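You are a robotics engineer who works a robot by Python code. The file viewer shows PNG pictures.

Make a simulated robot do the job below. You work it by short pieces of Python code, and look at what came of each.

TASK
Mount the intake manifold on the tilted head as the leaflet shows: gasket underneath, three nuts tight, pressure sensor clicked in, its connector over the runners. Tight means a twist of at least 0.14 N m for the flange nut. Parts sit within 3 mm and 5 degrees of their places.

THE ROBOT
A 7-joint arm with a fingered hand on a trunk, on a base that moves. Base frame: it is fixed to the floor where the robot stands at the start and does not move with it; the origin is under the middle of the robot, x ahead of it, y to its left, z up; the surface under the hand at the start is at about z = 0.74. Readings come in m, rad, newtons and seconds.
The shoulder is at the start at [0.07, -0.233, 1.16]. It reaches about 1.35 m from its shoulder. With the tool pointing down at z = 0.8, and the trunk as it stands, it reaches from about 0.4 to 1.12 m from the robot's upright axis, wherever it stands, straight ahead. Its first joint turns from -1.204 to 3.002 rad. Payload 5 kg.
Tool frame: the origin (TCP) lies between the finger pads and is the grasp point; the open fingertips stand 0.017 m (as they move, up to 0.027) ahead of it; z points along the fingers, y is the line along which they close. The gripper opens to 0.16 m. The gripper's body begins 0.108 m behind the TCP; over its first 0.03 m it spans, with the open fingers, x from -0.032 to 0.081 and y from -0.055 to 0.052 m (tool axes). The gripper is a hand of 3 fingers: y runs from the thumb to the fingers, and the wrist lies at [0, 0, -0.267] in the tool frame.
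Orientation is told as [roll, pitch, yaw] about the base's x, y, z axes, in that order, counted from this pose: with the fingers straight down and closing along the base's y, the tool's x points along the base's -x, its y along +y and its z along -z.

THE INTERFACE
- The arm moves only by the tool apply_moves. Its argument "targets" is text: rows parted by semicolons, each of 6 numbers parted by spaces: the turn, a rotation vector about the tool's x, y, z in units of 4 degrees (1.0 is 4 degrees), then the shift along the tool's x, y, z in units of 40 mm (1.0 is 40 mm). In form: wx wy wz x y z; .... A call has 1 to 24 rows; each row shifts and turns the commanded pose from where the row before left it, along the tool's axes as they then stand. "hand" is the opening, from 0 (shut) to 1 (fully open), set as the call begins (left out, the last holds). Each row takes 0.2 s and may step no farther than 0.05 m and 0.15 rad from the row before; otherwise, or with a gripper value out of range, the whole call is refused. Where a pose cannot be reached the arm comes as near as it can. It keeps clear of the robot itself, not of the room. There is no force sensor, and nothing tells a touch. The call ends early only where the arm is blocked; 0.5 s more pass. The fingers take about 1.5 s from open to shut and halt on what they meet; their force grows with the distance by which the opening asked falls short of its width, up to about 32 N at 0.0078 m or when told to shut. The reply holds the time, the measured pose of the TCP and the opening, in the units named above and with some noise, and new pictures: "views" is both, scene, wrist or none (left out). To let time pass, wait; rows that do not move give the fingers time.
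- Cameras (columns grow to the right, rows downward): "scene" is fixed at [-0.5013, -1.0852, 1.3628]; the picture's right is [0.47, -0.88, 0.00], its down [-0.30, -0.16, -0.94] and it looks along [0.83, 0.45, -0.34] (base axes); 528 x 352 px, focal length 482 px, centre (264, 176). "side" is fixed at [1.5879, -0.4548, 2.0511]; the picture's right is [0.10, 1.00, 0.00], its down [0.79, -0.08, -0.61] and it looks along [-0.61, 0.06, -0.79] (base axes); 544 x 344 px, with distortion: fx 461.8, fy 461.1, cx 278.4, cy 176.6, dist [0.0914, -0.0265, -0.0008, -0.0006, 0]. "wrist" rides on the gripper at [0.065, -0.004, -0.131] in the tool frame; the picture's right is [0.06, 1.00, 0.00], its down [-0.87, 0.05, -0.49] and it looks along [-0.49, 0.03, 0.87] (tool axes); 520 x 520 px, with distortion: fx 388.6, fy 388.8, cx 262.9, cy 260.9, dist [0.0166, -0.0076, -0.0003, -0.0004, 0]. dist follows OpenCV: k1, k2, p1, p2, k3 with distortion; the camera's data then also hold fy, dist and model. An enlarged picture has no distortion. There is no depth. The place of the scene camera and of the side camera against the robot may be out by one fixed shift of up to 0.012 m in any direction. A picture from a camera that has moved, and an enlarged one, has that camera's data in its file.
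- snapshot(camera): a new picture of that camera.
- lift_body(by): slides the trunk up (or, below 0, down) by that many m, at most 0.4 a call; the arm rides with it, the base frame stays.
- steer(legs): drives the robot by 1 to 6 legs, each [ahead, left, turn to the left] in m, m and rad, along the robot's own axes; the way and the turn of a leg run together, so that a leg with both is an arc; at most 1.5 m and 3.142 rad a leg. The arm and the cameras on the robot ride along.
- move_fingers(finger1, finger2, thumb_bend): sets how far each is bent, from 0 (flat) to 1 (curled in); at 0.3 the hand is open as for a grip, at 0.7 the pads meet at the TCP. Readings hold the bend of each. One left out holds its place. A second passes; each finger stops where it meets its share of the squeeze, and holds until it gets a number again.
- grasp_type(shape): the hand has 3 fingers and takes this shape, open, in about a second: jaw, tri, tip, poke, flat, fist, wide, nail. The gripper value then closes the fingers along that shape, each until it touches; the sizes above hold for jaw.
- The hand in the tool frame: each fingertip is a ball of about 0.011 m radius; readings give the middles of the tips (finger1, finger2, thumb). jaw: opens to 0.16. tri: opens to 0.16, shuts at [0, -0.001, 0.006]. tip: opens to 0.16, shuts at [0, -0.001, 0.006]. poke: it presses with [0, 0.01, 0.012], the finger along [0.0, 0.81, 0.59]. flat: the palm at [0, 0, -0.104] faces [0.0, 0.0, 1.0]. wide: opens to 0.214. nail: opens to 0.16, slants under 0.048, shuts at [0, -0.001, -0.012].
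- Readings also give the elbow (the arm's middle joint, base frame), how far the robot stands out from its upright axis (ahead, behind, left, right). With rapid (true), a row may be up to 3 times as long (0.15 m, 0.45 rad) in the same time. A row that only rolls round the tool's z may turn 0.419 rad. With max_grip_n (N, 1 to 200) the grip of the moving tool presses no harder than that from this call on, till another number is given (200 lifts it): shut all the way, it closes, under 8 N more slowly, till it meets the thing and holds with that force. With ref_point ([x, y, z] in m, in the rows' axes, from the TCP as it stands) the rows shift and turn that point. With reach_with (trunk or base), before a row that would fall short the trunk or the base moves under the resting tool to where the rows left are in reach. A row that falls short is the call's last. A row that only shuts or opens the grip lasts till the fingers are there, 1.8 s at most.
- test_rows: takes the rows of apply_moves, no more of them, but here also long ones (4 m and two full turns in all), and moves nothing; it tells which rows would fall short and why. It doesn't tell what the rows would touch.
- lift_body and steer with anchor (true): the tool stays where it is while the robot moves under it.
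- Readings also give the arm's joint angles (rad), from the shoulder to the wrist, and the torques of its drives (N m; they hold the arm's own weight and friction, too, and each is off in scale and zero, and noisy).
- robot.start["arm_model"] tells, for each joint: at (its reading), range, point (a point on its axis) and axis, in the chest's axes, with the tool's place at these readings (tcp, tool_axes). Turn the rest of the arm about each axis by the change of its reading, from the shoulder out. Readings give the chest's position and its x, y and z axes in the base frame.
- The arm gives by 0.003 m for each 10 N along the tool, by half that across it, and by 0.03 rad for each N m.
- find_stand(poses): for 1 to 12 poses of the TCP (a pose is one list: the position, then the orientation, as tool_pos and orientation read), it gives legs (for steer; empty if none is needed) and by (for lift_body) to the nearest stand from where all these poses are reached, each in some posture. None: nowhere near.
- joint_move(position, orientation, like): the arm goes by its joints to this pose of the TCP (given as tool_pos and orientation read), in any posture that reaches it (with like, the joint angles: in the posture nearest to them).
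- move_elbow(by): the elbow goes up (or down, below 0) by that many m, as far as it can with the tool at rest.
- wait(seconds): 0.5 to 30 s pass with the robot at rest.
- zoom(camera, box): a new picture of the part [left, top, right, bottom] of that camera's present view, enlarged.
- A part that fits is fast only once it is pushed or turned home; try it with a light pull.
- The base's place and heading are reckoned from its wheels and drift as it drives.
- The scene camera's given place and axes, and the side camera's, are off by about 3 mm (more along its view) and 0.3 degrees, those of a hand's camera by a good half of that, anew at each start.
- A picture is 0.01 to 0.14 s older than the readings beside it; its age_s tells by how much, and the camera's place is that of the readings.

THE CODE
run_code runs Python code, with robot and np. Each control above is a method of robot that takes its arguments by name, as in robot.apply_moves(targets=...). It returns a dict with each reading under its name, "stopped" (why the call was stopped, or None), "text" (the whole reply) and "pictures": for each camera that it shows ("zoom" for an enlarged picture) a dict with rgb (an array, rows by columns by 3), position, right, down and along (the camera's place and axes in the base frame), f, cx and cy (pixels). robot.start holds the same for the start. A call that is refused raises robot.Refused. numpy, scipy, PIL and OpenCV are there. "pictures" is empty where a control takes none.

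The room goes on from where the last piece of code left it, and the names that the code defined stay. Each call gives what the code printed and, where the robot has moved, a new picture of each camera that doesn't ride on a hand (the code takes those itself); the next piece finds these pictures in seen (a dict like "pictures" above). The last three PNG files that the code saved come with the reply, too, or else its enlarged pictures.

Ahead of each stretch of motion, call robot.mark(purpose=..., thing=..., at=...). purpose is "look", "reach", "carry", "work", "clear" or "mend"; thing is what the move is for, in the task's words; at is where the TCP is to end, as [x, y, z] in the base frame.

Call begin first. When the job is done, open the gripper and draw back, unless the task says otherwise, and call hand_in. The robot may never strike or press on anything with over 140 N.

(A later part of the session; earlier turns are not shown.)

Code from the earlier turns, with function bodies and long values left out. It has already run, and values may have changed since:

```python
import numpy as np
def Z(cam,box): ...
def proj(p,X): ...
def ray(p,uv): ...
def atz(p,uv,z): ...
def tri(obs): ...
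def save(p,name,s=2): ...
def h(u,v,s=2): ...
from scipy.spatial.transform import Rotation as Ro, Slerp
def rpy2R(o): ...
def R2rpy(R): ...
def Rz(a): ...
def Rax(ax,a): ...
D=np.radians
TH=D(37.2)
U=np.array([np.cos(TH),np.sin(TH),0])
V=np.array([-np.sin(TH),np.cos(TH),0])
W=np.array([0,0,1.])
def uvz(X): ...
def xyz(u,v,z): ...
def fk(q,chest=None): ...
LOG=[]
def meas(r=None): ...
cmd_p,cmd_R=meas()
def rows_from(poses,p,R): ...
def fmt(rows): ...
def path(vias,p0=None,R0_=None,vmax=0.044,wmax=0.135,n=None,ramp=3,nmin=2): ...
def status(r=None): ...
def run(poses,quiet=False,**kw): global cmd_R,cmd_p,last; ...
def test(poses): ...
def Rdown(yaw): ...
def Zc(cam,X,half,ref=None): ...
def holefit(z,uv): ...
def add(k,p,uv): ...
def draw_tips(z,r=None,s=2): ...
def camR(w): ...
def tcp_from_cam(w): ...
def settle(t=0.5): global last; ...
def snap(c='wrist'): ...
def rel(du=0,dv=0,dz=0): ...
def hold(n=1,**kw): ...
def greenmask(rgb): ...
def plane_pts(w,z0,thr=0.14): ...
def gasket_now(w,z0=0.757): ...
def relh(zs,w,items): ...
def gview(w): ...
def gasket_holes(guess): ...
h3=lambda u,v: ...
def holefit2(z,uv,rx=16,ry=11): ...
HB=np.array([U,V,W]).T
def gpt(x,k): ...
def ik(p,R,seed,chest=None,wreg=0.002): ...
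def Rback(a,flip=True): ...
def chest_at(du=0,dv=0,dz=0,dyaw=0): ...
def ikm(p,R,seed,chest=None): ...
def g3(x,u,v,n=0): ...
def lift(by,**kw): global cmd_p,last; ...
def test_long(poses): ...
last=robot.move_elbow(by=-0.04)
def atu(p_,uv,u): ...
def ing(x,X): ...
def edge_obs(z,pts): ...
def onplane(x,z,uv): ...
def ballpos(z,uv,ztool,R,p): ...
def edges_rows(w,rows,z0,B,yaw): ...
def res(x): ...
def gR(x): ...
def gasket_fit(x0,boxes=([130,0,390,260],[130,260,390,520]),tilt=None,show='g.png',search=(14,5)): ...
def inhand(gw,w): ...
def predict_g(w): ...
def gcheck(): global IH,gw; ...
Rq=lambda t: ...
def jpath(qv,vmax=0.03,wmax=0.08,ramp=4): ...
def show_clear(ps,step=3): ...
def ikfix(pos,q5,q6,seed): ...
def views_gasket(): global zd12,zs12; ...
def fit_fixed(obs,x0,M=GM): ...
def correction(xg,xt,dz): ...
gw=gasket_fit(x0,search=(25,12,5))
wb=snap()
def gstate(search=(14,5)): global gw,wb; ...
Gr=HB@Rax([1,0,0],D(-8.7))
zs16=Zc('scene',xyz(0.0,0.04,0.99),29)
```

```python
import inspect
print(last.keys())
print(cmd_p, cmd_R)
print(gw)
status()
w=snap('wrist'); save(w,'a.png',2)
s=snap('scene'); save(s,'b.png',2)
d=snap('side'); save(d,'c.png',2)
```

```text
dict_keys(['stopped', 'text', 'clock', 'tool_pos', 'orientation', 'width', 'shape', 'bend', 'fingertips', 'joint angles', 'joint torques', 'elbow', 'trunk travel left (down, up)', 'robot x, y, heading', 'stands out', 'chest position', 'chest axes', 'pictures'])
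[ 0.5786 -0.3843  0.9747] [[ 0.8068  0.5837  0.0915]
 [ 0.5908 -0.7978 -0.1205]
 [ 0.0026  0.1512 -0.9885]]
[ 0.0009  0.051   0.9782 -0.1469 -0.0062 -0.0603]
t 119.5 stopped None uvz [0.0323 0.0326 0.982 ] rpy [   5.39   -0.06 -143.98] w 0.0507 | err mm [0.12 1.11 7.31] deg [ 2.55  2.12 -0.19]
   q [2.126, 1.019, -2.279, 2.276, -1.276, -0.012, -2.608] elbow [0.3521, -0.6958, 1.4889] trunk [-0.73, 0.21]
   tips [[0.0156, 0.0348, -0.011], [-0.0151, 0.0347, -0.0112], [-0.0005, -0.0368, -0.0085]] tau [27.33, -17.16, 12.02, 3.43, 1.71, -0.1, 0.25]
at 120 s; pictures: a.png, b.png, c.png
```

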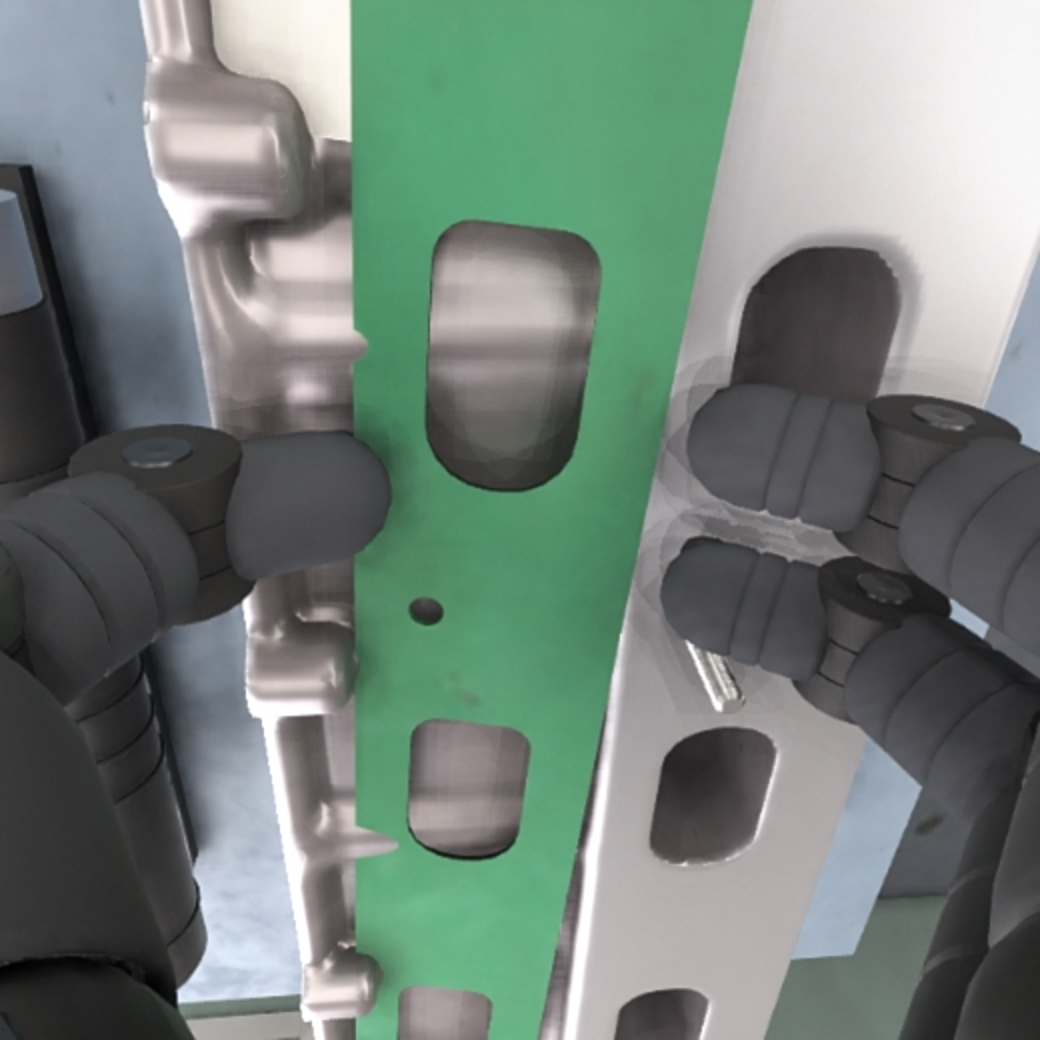

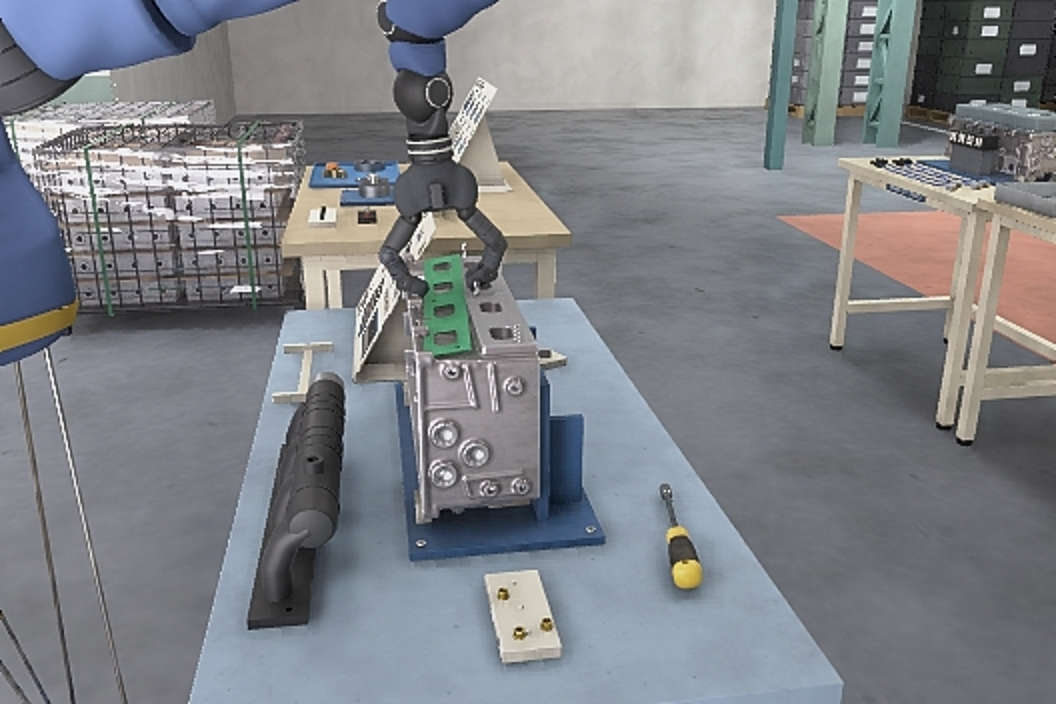

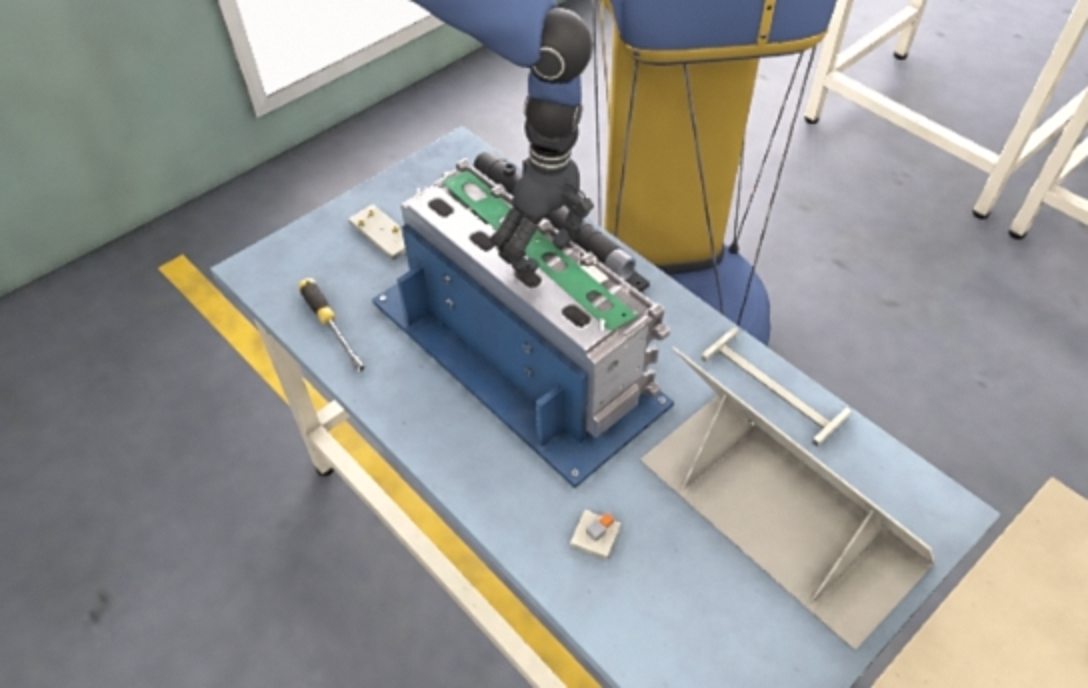

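```python
print(len(LOG), type(LOG[-1]))
try:
    for e in LOG[-14:]:
        if isinstance(e,dict):
            print(round(e['clock'],1), np.round(uvz(np.array(e['tool_pos'])),4), np.round(np.degrees(e['orientation']),1), e['width'], e['joint torques'])
        else:
            print([type(x) for x in e])
except Exception as ex: print(ex)
print(last['text'])
print(uvz(cmd_p), np.degrees(R2rpy(cmd_R)))
z=Zc('scene',xyz(0.032,0.035,0.985),45); save(z,'a.png',2)
z2=Z('wrist',[110,180,240,310]); save(z2,'b.png',2)
z3=Z('wrist',[280,180,450,350]); save(z3,'c.png',2)
```

```text
65 <class 'dict'>
92.5 [ 0.0362 -0.0969  0.8895] [ -70.     0.  -143.1] 0.0044 [43.34, 4.51, 11.64, -3.7, 1.79, -0.27, 0.11]
97.1 [ 0.0968 -0.07    1.1257] [-65.4  -0.6 178.4] 0.0038 [28.76, -27.79, 20.09, -1.42, 2.04, 0.93, 0.23]
102.0 [ 0.0493 -0.0341  1.027 ] [   1.    -0.6 -142.6] 0.0038 [35.48, -17.95, 17.92, -2.09, 0.35, -0.26, -0.05]
102.5 [ 0.0493 -0.0341  1.0271] [   1.    -0.5 -142.6] 0.0031 [35.33, -18.97, 16.89, -1.87, -0.18, 0.02, 0.12]
104.1 [ 0.049  -0.0401  1.006 ] [  -3.9    0.2 -141.1] 0.0001 [35.95, -17.07, 17.13, -1.53, 0.29, -0.21, 0.32]
104.7 [ 0.049  -0.0399  1.006 ] [  -3.9    0.2 -141.1] 0.0001 [35.44, -17.76, 17.46, -1.97, 0.36, -0.07, -0.01]
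111.4 [0.0294 0.0362 1.0058] [   8.7   -0.1 -143.8] 0.055 [32.73, -14.36, 14.41, -2.09, -0.06, -0.2, 0.18]
111.9 [0.0296 0.0362 1.0059] [   8.5   -0.1 -143.8] 0.055 [32.47, -15.87, 15.24, -1.46, 0.0, -0.43, 0.14]
113.7 [0.0306 0.0374 0.9844] [   8.1    0.1 -143.9] 0.0546 [27.25, -13.8, 12.04, -0.44, 0.42, -0.08, 0.07]
114.2 [0.0306 0.0369 0.9849] [   8.     0.1 -143.9] 0.0546 [27.46, -14.67, 11.23, 0.52, 0.63, 0.25, 0.02]
116.0 [0.0321 0.0249 0.9852] [   8.1    0.1 -143.8] 0.0554 [30.14, -13.73, 12.65, -4.32, -1.46, -1.96, -0.11]
116.5 [0.0315 0.025  0.9854] [   8.1    0.1 -143.8] 0.0554 [33.72, -14.11, 12.59, -5.68, -1.85, -2.79, 0.23]
119.0 [0.0323 0.0325 0.9817] [   5.5   -0.2 -144. ] 0.0508 [28.04, -17.28, 12.66, 2.09, 1.63, 0.09, 0.08]
119.5 [0.0323 0.0326 0.982 ] [   5.4   -0.1 -144. ] 0.0507 [27.33, -17.16, 12.02, 3.43, 1.71, -0.1, 0.25]
clock: 119.5
tool_pos: [0.578, -0.3833, 0.982]
orientation: [0.094, -0.001, -2.513]
width: 0.0507
shape: nail
bend: [0.61, 0.61, 0.46]
fingertips: [[0.0156, 0.0348, -0.011], [-0.0151, 0.0347, -0.0112], [-0.0005, -0.0368, -0.0085]]
joint angles: [2.126, 1.019, -2.279, 2.276, -1.276, -0.012, -2.608]
joint torques: [27.33, -17.16, 12.02, 3.43, 1.71, -0.1, 0.25]
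elbow: [0.3521, -0.6958, 1.4889]
trunk travel left (down, up): [-0.73, 0.21]
robot x, y, heading: [0.0024, -0.0021, 0.004]
stands out: [0.651, 0.28, 0.28, 0.799]
chest position: [0.0041, -0.0064, 1.3394]
chest axes: [[1.0, 0.0, -0.0032], [0.0, 1.0, 0.0056], [0.0032, -0.0056, 1.0]]
[0.0322 0.0315 0.9747] [   8.6987    0.1513 -143.7885]
at 120 s; pictures: a.png, b.png, c.png
```

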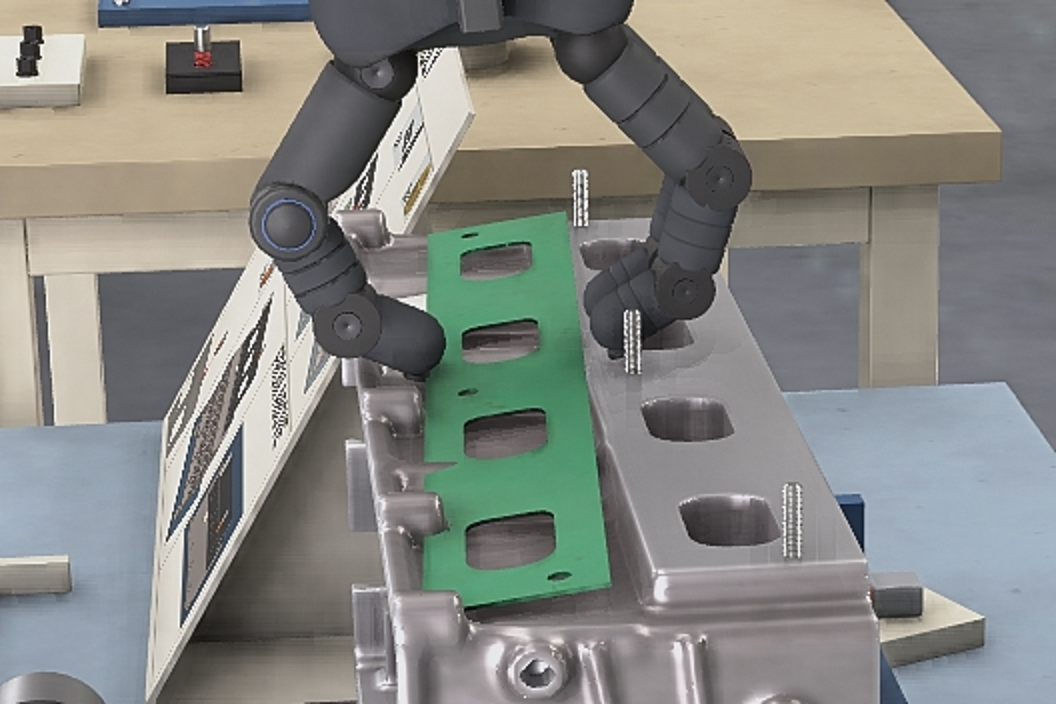

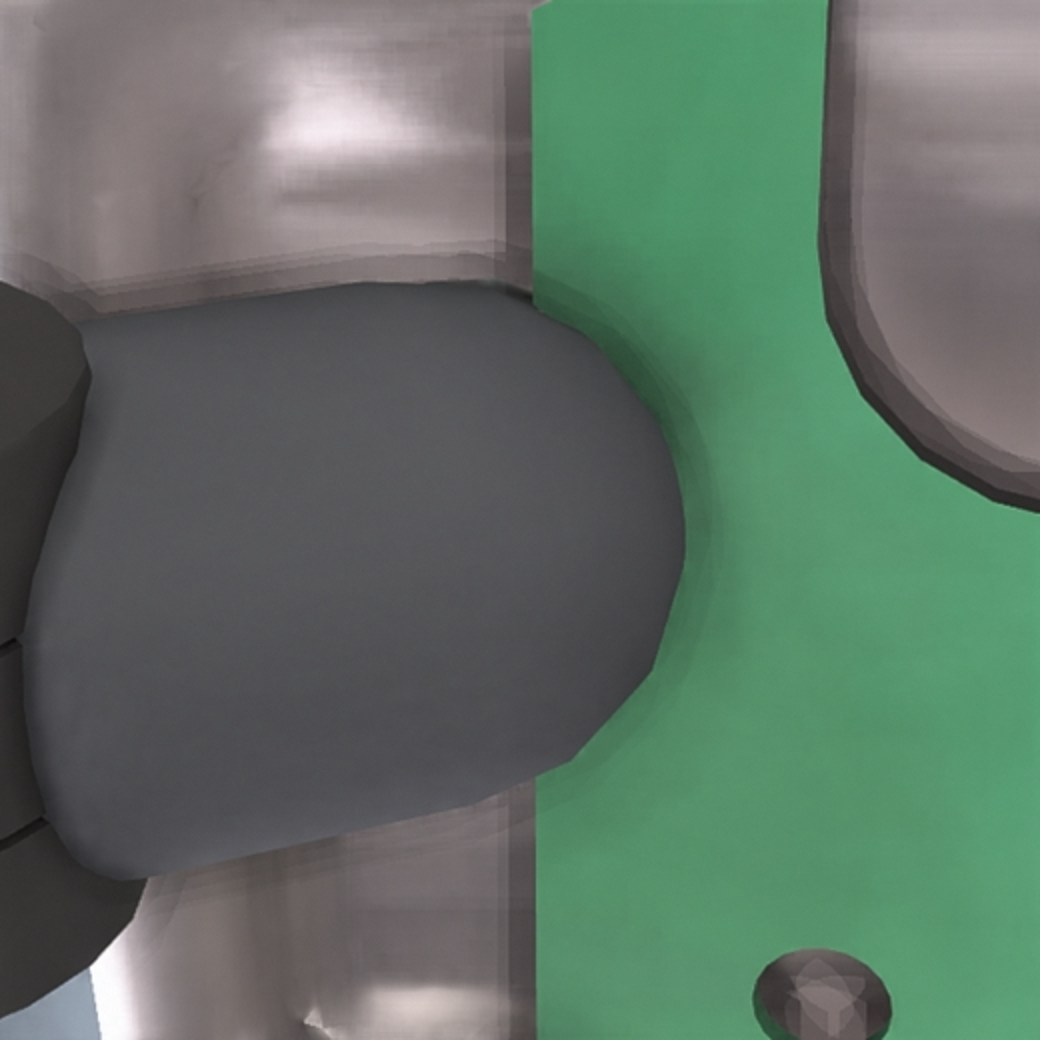

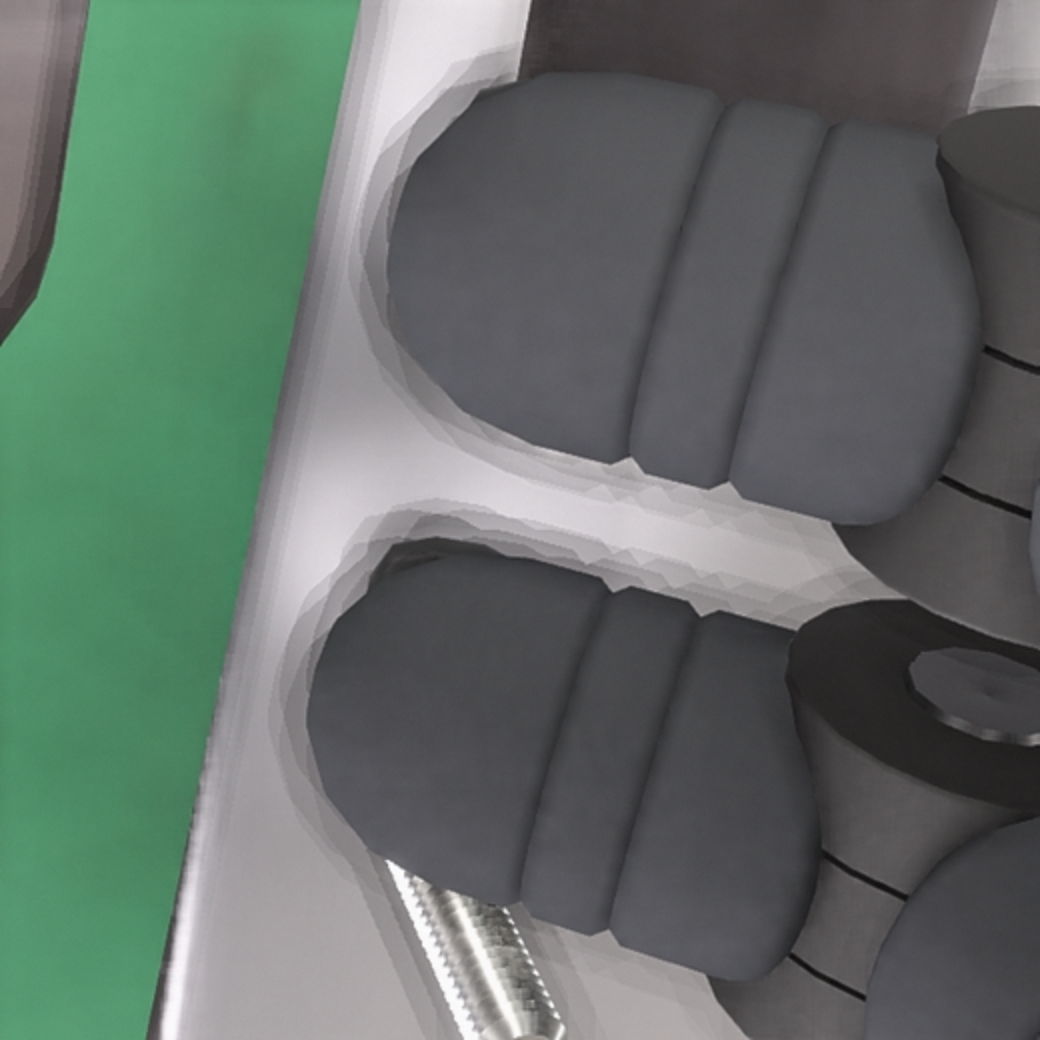

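```python
robot.mark(purpose='mend', thing='gasket', at=list(map(float,cmd_p+V*0.004+W*0.0015)))
p1=cmd_p+V*0.0042+W*0.0018
r=run(path([(p1,cmd_R)],n=3),hand=0.044/0.16,max_grip_n=6)
settle(0.5); status()
z=Zc('scene',xyz(0.032,0.035,0.985),45); save(z,'a.png',2)
z2=Z('wrist',[110,180,240,310]); save(z2,'b.png',2)
z3=Z('wrist',[280,180,450,350]); save(z3,'c.png',2)
```

```text
t 120.6 stopped None uvz [0.0315 0.0354 0.9827] rpy [   5.39    0.   -143.93] w 0.0472 | err mm [-0.77 -0.29  6.21] deg [ 2.59  2.08 -0.13]
   q [2.128, 1.018, -2.276, 2.281, -1.278, -0.01, -2.599] elbow [0.3547, -0.6919, 1.4899] trunk [-0.73, 0.21]
   tips [[0.0152, 0.0311, -0.011], [-0.015, 0.0309, -0.0135], [0.0004, -0.0345, -0.0069]] tau [25.01, -16.9, 12.69, 5.92, 2.87, 1.68, 0.06]
t 121.1 stopped None uvz [0.0318 0.0387 0.9804] rpy [   8.25   -0.17 -143.7 ] w 0.0411 | err mm [-0.43  2.97  3.91] deg [0.17 0.53 0.09]
   q [2.121, 0.995, -2.281, 2.306, -1.288, -0.061, -2.559] elbow [0.3619, -0.6887, 1.4892] trunk [-0.73, 0.21]
   tips [[0.0152, 0.0311, -0.011], [-0.0142, 0.0307, -0.0117], [-0.0001, -0.0325, -0.0138]] tau [30.81, -14.48, 12.84, 0.35, 0.26, 0.05, 0.05]
at 121 s; pictures: scene, side, a.png, b.png, c.png
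```

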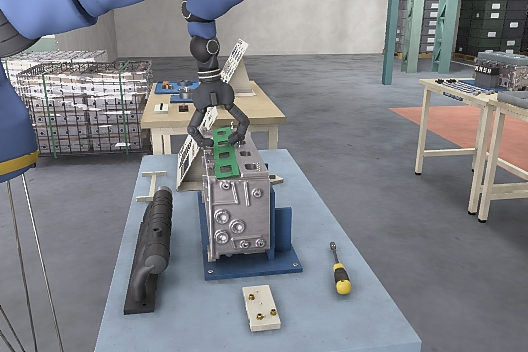

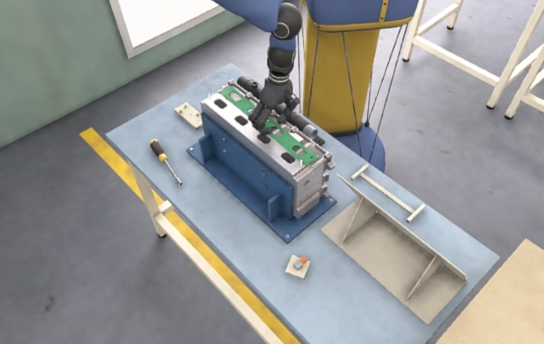

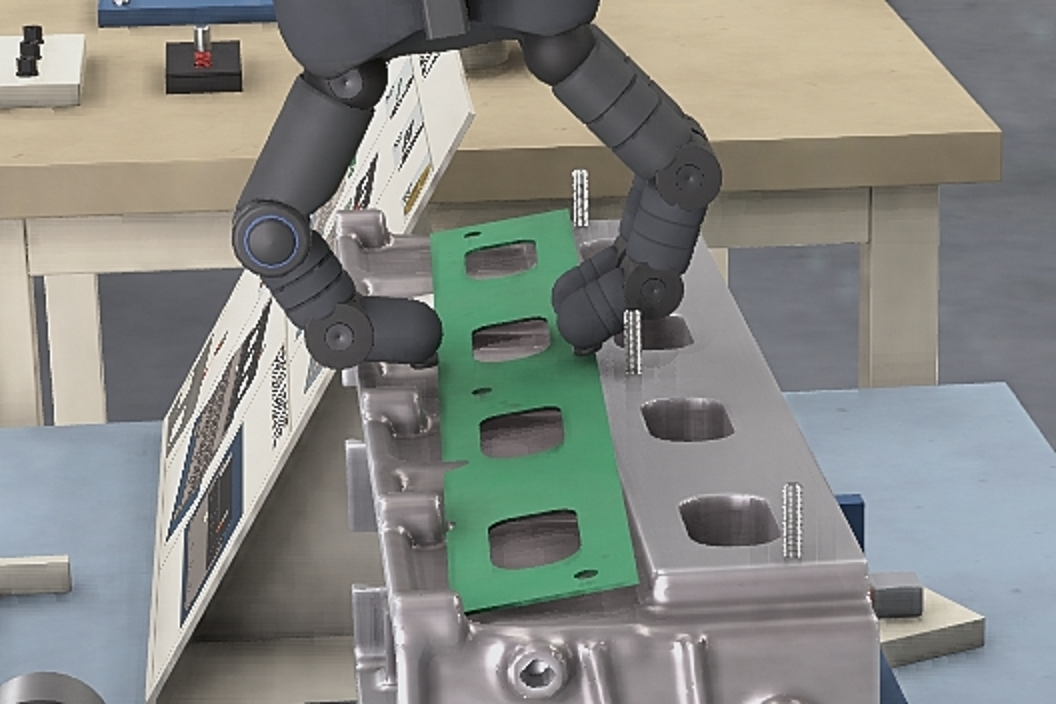

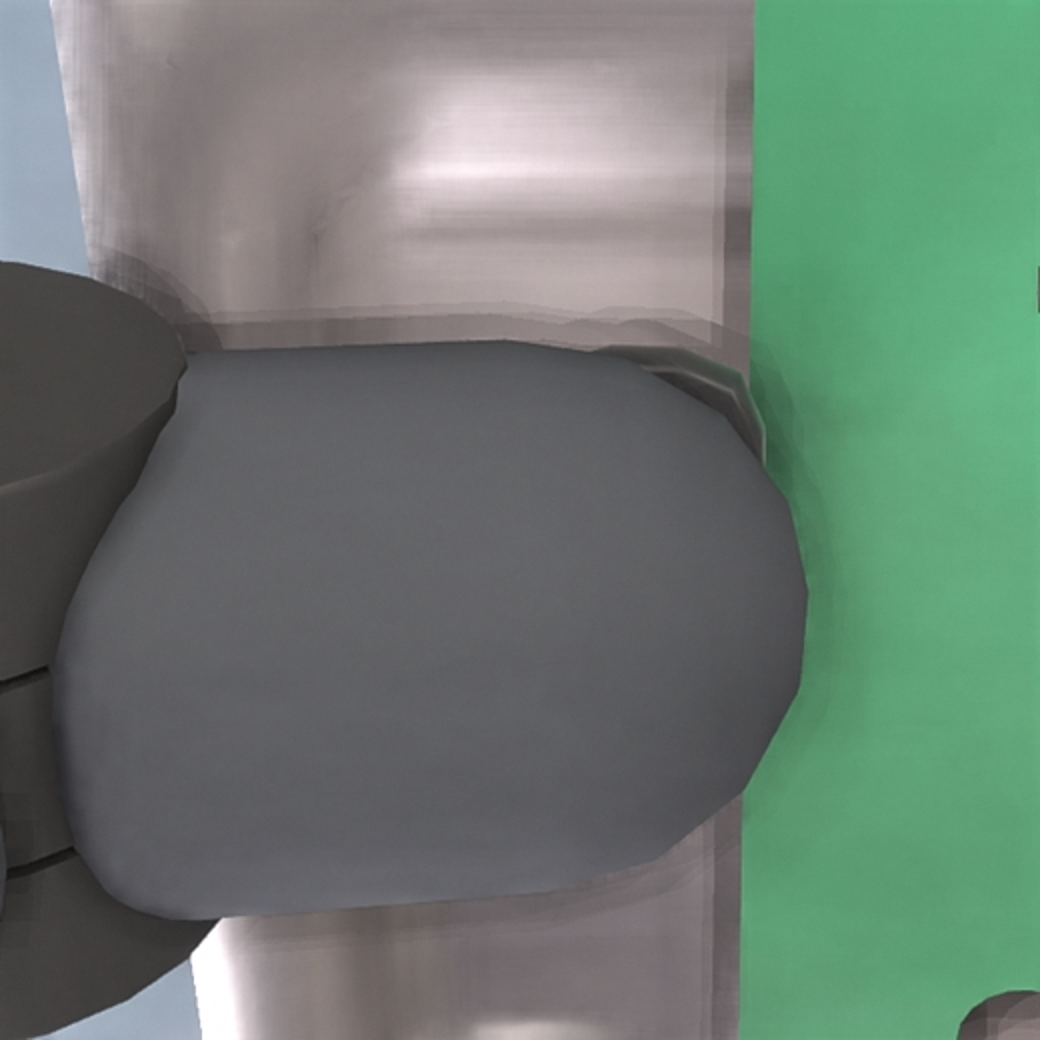

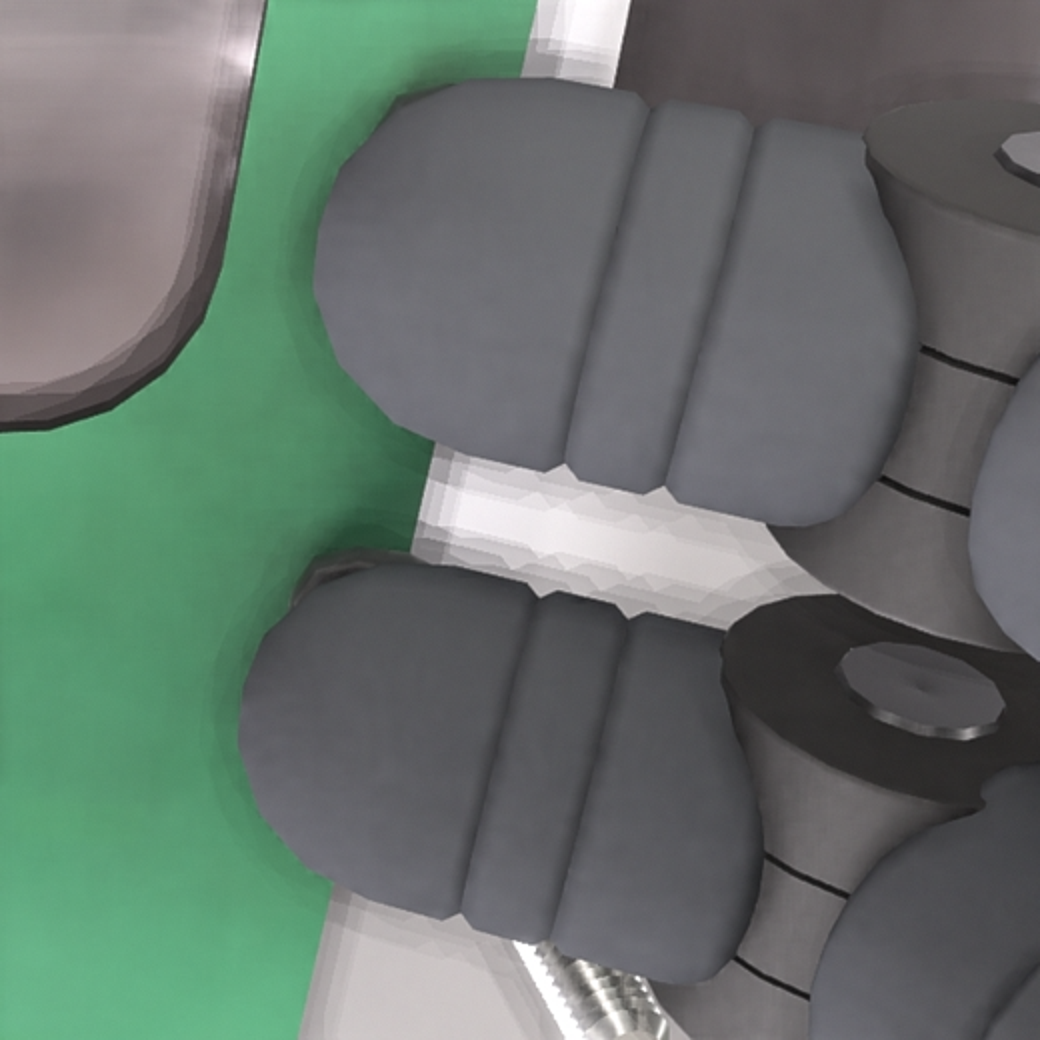

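```python
am=robot.start['arm_model']
print(am)
print(fk(np.array(last['joint angles'])))
gw_old=gw.copy()
res=gstate()
print(res)
print(gw)
```

```text
{'at': [2.40716, 0.39427, -1.92161, 1.74341, -1.46084, 0.74595, 1.25158], 'range': [[-1.15192, 2.96706], [-0.40143, 2.56563], [-2.56563, 2.56563], [0.03491, 2.51327], [-1.46608, 1.46608], [-2.00713, 2.00713], [-3.00197, 3.00197]], 'point': [[0.0652, -0.142, 0.0012], [0.0652, -0.23, 0.0014], [0.169, -0.2944, 0.1175], [0.4298, -0.412, 0.3897], [0.6186, -0.0304, 0.3809], [0.6799, -0.0508, 0.3122], [0.6803, -0.051, 0.2572]], 'axis': [[0.0, -1.0, 0.0028], [0.745, -0.0019, -0.6671], [0.6159, -0.3823, 0.6888], [-0.6115, 0.3193, 0.724], [0.6921, -0.2277, 0.685], [0.3141, 0.9494, -0.0018], [0.0076, -0.0044, -1.0]], 'slides': [False, False, False, False, False, False, False], 'tcp': [0.6819, -0.0519, 0.0455], 'tool_axes': [[-1.0, 0.0003, -0.0076], [0.0004, 1.0, -0.0044], [0.0076, -0.0044, -1.0]]}
(array([ 0.5704, -0.3761,  0.9841]), array([[ 0.8049,  0.587 ,  0.0868],
       [ 0.5934, -0.7963, -0.1177],
       [-0.    ,  0.1462, -0.9893]]), [array([ 0.0694, -0.1478,  1.3391]), array([ 0.0694, -0.2358,  1.3389]), array([ 0.1476, -0.3772,  1.3867]), array([ 0.3634, -0.6914,  1.4899]), array([ 0.5445, -0.3356,  1.3417]), array([ 0.5473, -0.3447,  1.2479]), array([ 0.552 , -0.3512,  1.1935])])
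fit n 46 med 0.052 B [ -1.5  46.6 976.1] rot [-8.06 -0.78 -2.56]
tcp in g [33.9 -7.6 -0.7] [-0.13  0.59  1.77] cam tcp [0.032  0.0375 0.9769]
None
[-0.0015  0.0466  0.9761 -0.1409 -0.0104 -0.0455]
at 121 s; pictures: g.png
```

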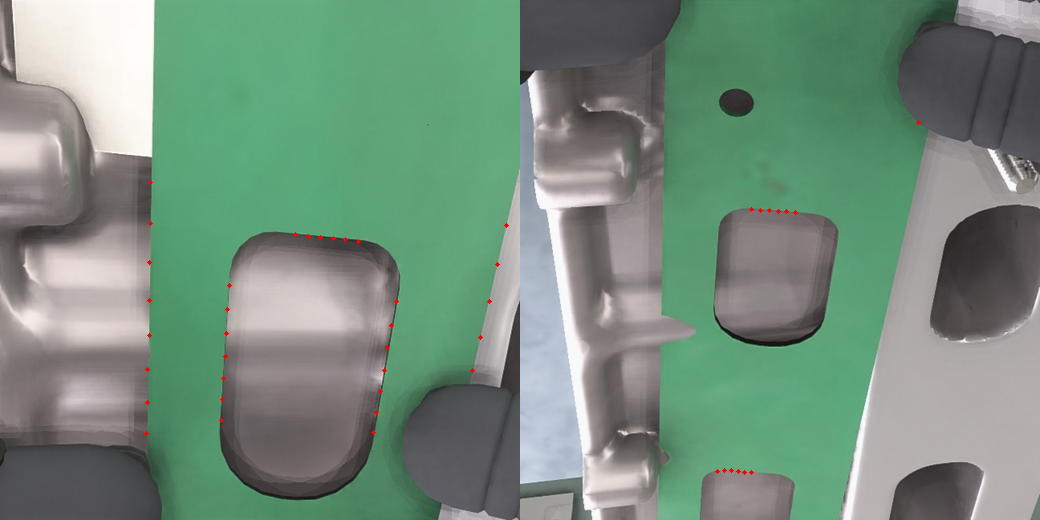

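```python
Rg=Rax(U,np.radians(-9.3))@Rdown(TH+np.pi-np.radians(2.2))
print(np.degrees(R2rpy(Rg)))
pa=xyz(0.0315,0.0365,0.9825); pb=xyz(0.0315,0.0328,0.9815)
robot.mark(purpose='mend', thing='gasket', at=list(map(float,pb)))
r=run([(pa,cmd_R)])
r=run(path([(pb,Rg)],n=2),hand=0.0505/0.16,max_grip_n=10)
settle(0.5)
gstate()
z=Zc('scene',xyz(0.032,0.035,0.985),44); save(z,'a.png',2)
z2=Z('wrist',[110,150,370,410]); save(z2,'b.png',2)
```

```text
[   9.2933    0.3554 -144.9711]
t 122.0 stopped None uvz [0.0302 0.0379 0.9844] rpy [   8.59    0.   -143.87] w 0.0459 | err mm [-1.31  1.38  1.9 ] deg [-0.01  0.18 -0.08]
   q [2.128, 0.995, -2.279, 2.314, -1.297, -0.063, -2.546] elbow [0.3636, -0.6901, 1.4921] trunk [-0.73, 0.21]
   tips [[0.0149, 0.0313, -0.0121], [-0.0152, 0.0324, -0.0124], [0.0, -0.0349, -0.0128]] tau [32.56, -15.95, 14.41, -1.77, -0.14, -0.29, 0.13]
t 122.7 stopped None uvz [0.0294 0.0341 0.9841] rpy [   9.28    0.17 -144.67] w 0.0501 | err mm [-2.07  1.26  2.6 ] deg [-0.1   0.16  0.3 ]
   q [2.128, 0.997, -2.279, 2.314, -1.302, -0.075, -2.532] elbow [0.363, -0.6914, 1.4929] trunk [-0.73, 0.21]
   tips [[0.0156, 0.0363, -0.0096], [-0.0143, 0.0362, -0.0104], [-0.0004, -0.0361, -0.0114]] tau [31.8, -14.99, 14.19, -1.39, -0.08, -0.49, 0.09]
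fit n 143 med 0.075 B [ -0.2  46.5 975.8] rot [-8.72 -0.7  -2.39]
tcp in g [ 31.5 -12.1   2.8] [-0.48  0.37  0.61] cam tcp [0.0308 0.0336 0.9809]
at 123 s; pictures: scene, side, g.png, a.png, b.png
```

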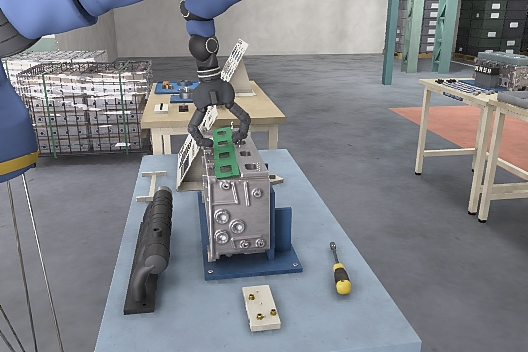

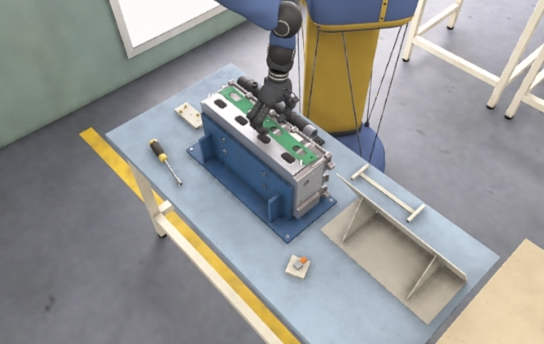

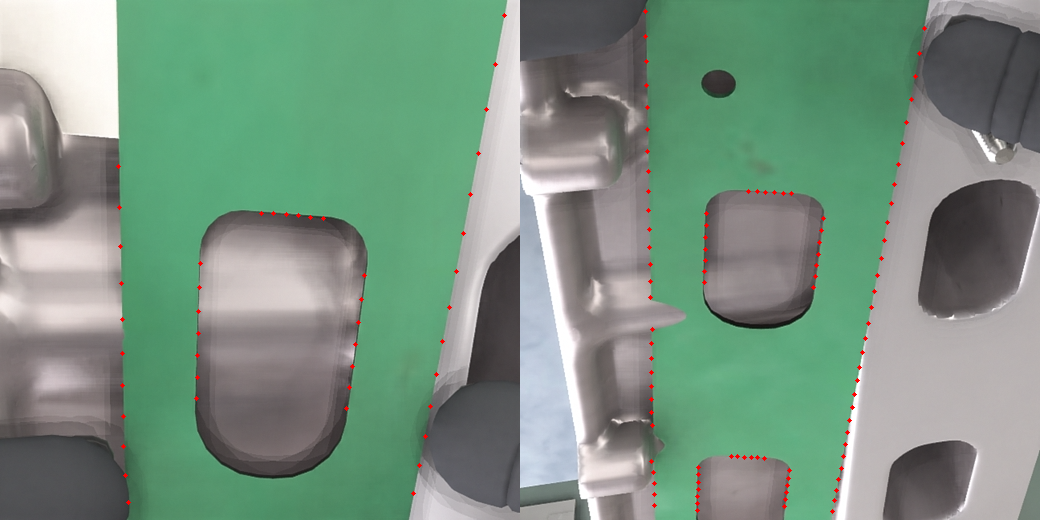

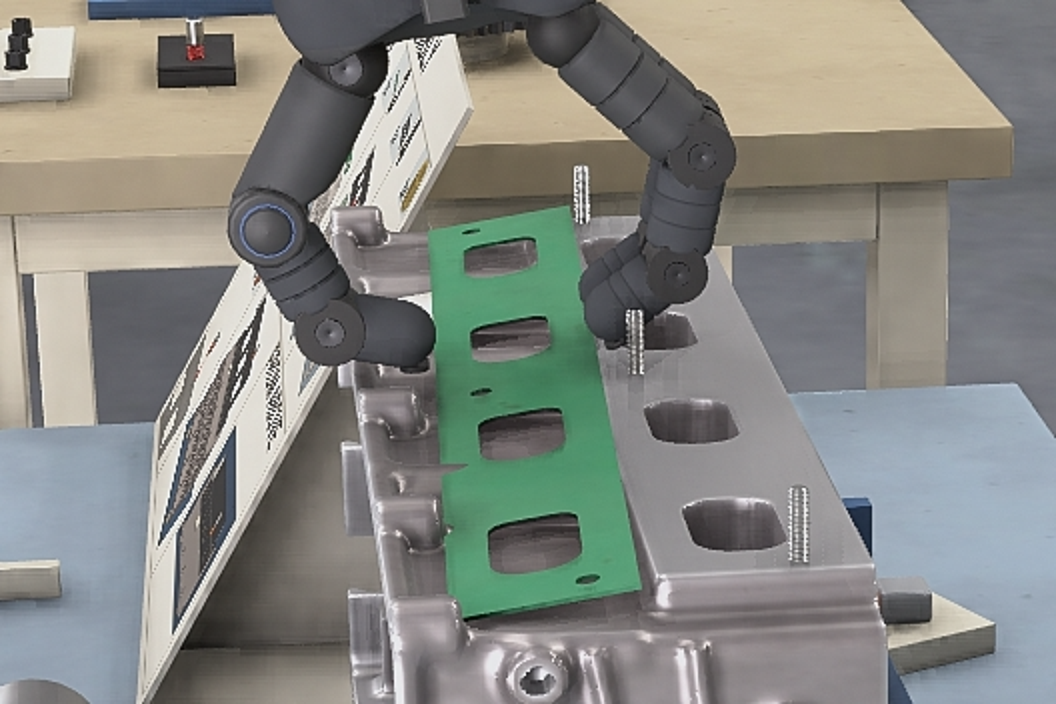

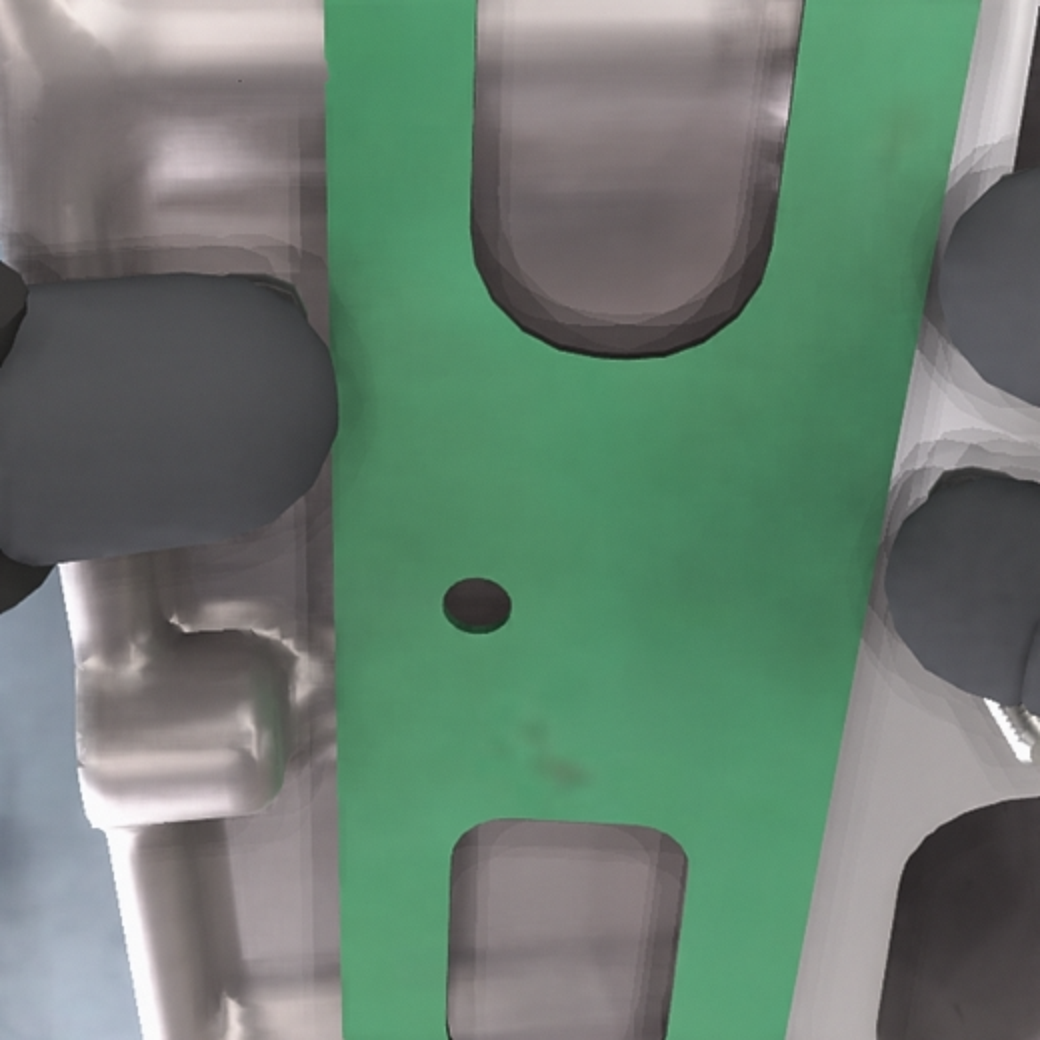

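```python
Rg=Rax(U,np.radians(-8.9))@Rdown(TH+np.pi-np.radians(2.5))
pb=xyz(0.0315,0.0322,0.9765)
r=run(path([(pb,Rg)],n=2))
settle(0.5)
gstate()
z=Zc('scene',xyz(0.032,0.035,0.985),44); save(z,'a.png',2)
z2=Z('wrist',[130,170,390,430]); save(z2,'b.png',2)
```

```text
t 124.0 stopped None uvz [0.0314 0.0353 0.98  ] rpy [   8.48    0.23 -145.07] w 0.0499 | err mm [-0.1   3.13  3.5 ] deg [0.25 0.36 0.2 ]
   q [2.121, 1.002, -2.278, 2.302, -1.293, -0.065, -2.541] elbow [0.3595, -0.6913, 1.4902] trunk [-0.73, 0.21]
   tips [[0.0156, 0.0363, -0.0096], [-0.0143, 0.0362, -0.0104], [0.0004, -0.0357, -0.0132]] tau [28.7, -14.13, 12.96, -2.57, 0.18, -0.86, 0.07]
fit n 138 med 0.066 B [ -1.2  45.9 977.3] rot [-8.88 -0.68 -2.44]
tcp in g [ 31.9 -12.   -0.2] [0.47 0.41 0.21] cam tcp [0.0302 0.0327 0.9793]
at 125 s; pictures: scene, side, g.png, a.png, b.png
```

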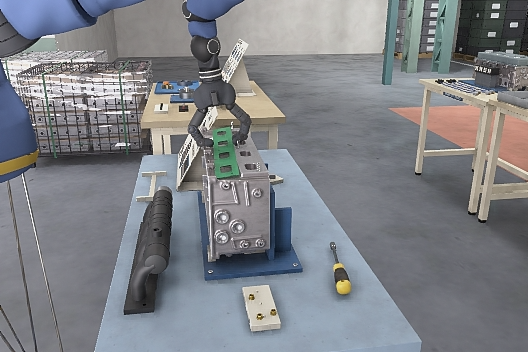

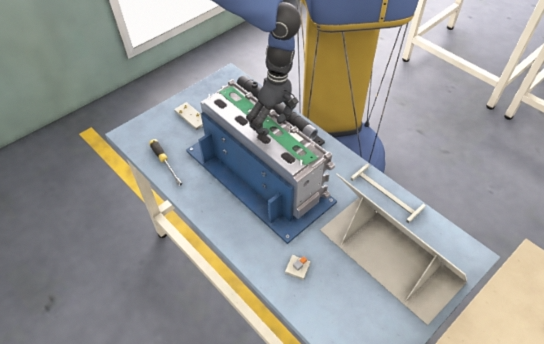

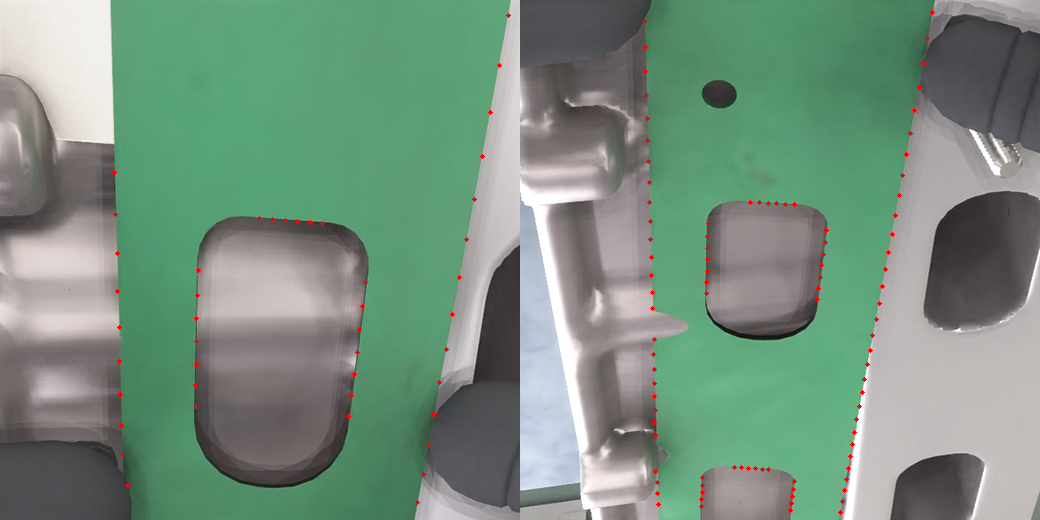

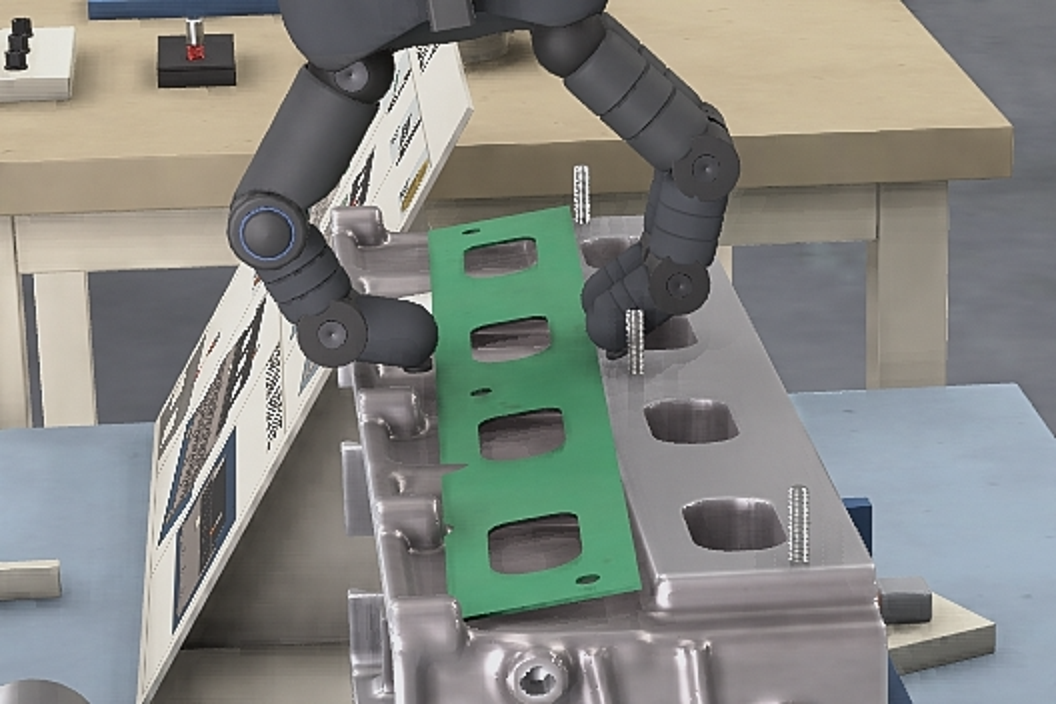

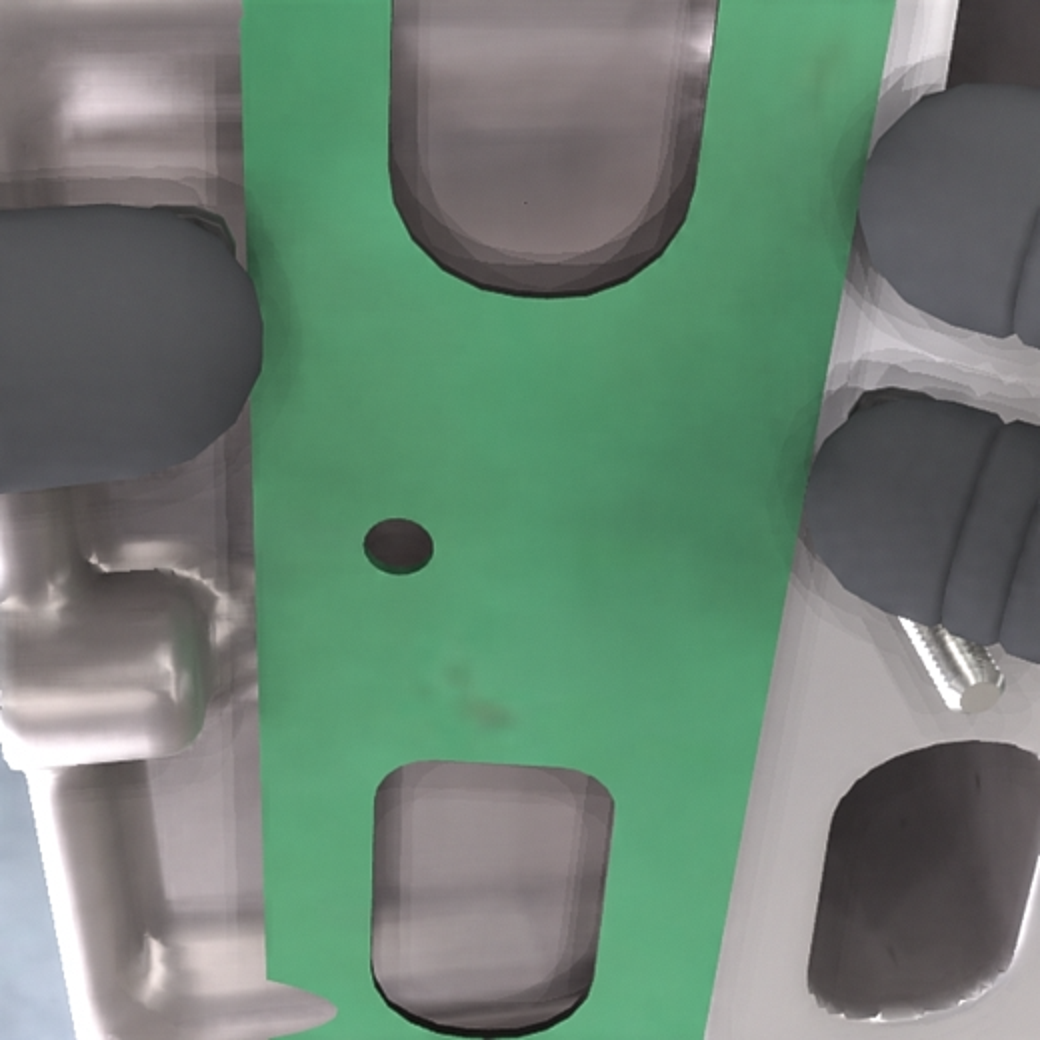

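```python
import cv2
from PIL import Image
def crop(p,box,name,s=8,pts=()):
    l,t,r_,b=box
    im=cv2.resize(p['rgb'][t:b,l:r_].astype(np.uint8),None,fx=s,fy=s,interpolation=cv2.INTER_CUBIC)
    for X,c in pts:
        q=proj(p,X) if len(X)==3 else X
        cv2.circle(im,(int((q[0]-l+0.5)*s),int((q[1]-t+0.5)*s)),3,c,-1)
    Image.fromarray(im).save(name)
    return im
zz=[Zc('scene',xyz(0.032,0.035,0.985),44) for _ in range(4)]
za=dict(zz[0]); za['rgb']=np.mean([q['rgb'] for q in zz],0)
za['rgb']=(255*(za['rgb']/255)**0.6)
crop(za,(140,130,350,215),'a.png',6)
print(za['f'])
for nm,uv in dict(tn=(207,185.5),fn=(307,178.5),knk=(166,182.5)).items():
    print(nm, np.round(uvz(atu(za,uv,0.0335 if nm!='fn' else 0.0185)),4))
```

```text
1928.3
tn [0.0335 0.0743 0.9795]
fn [0.0185 0.0064 0.9858]
knk [0.0335 0.1023 0.9829]
at 125 s; pictures: a.png
```

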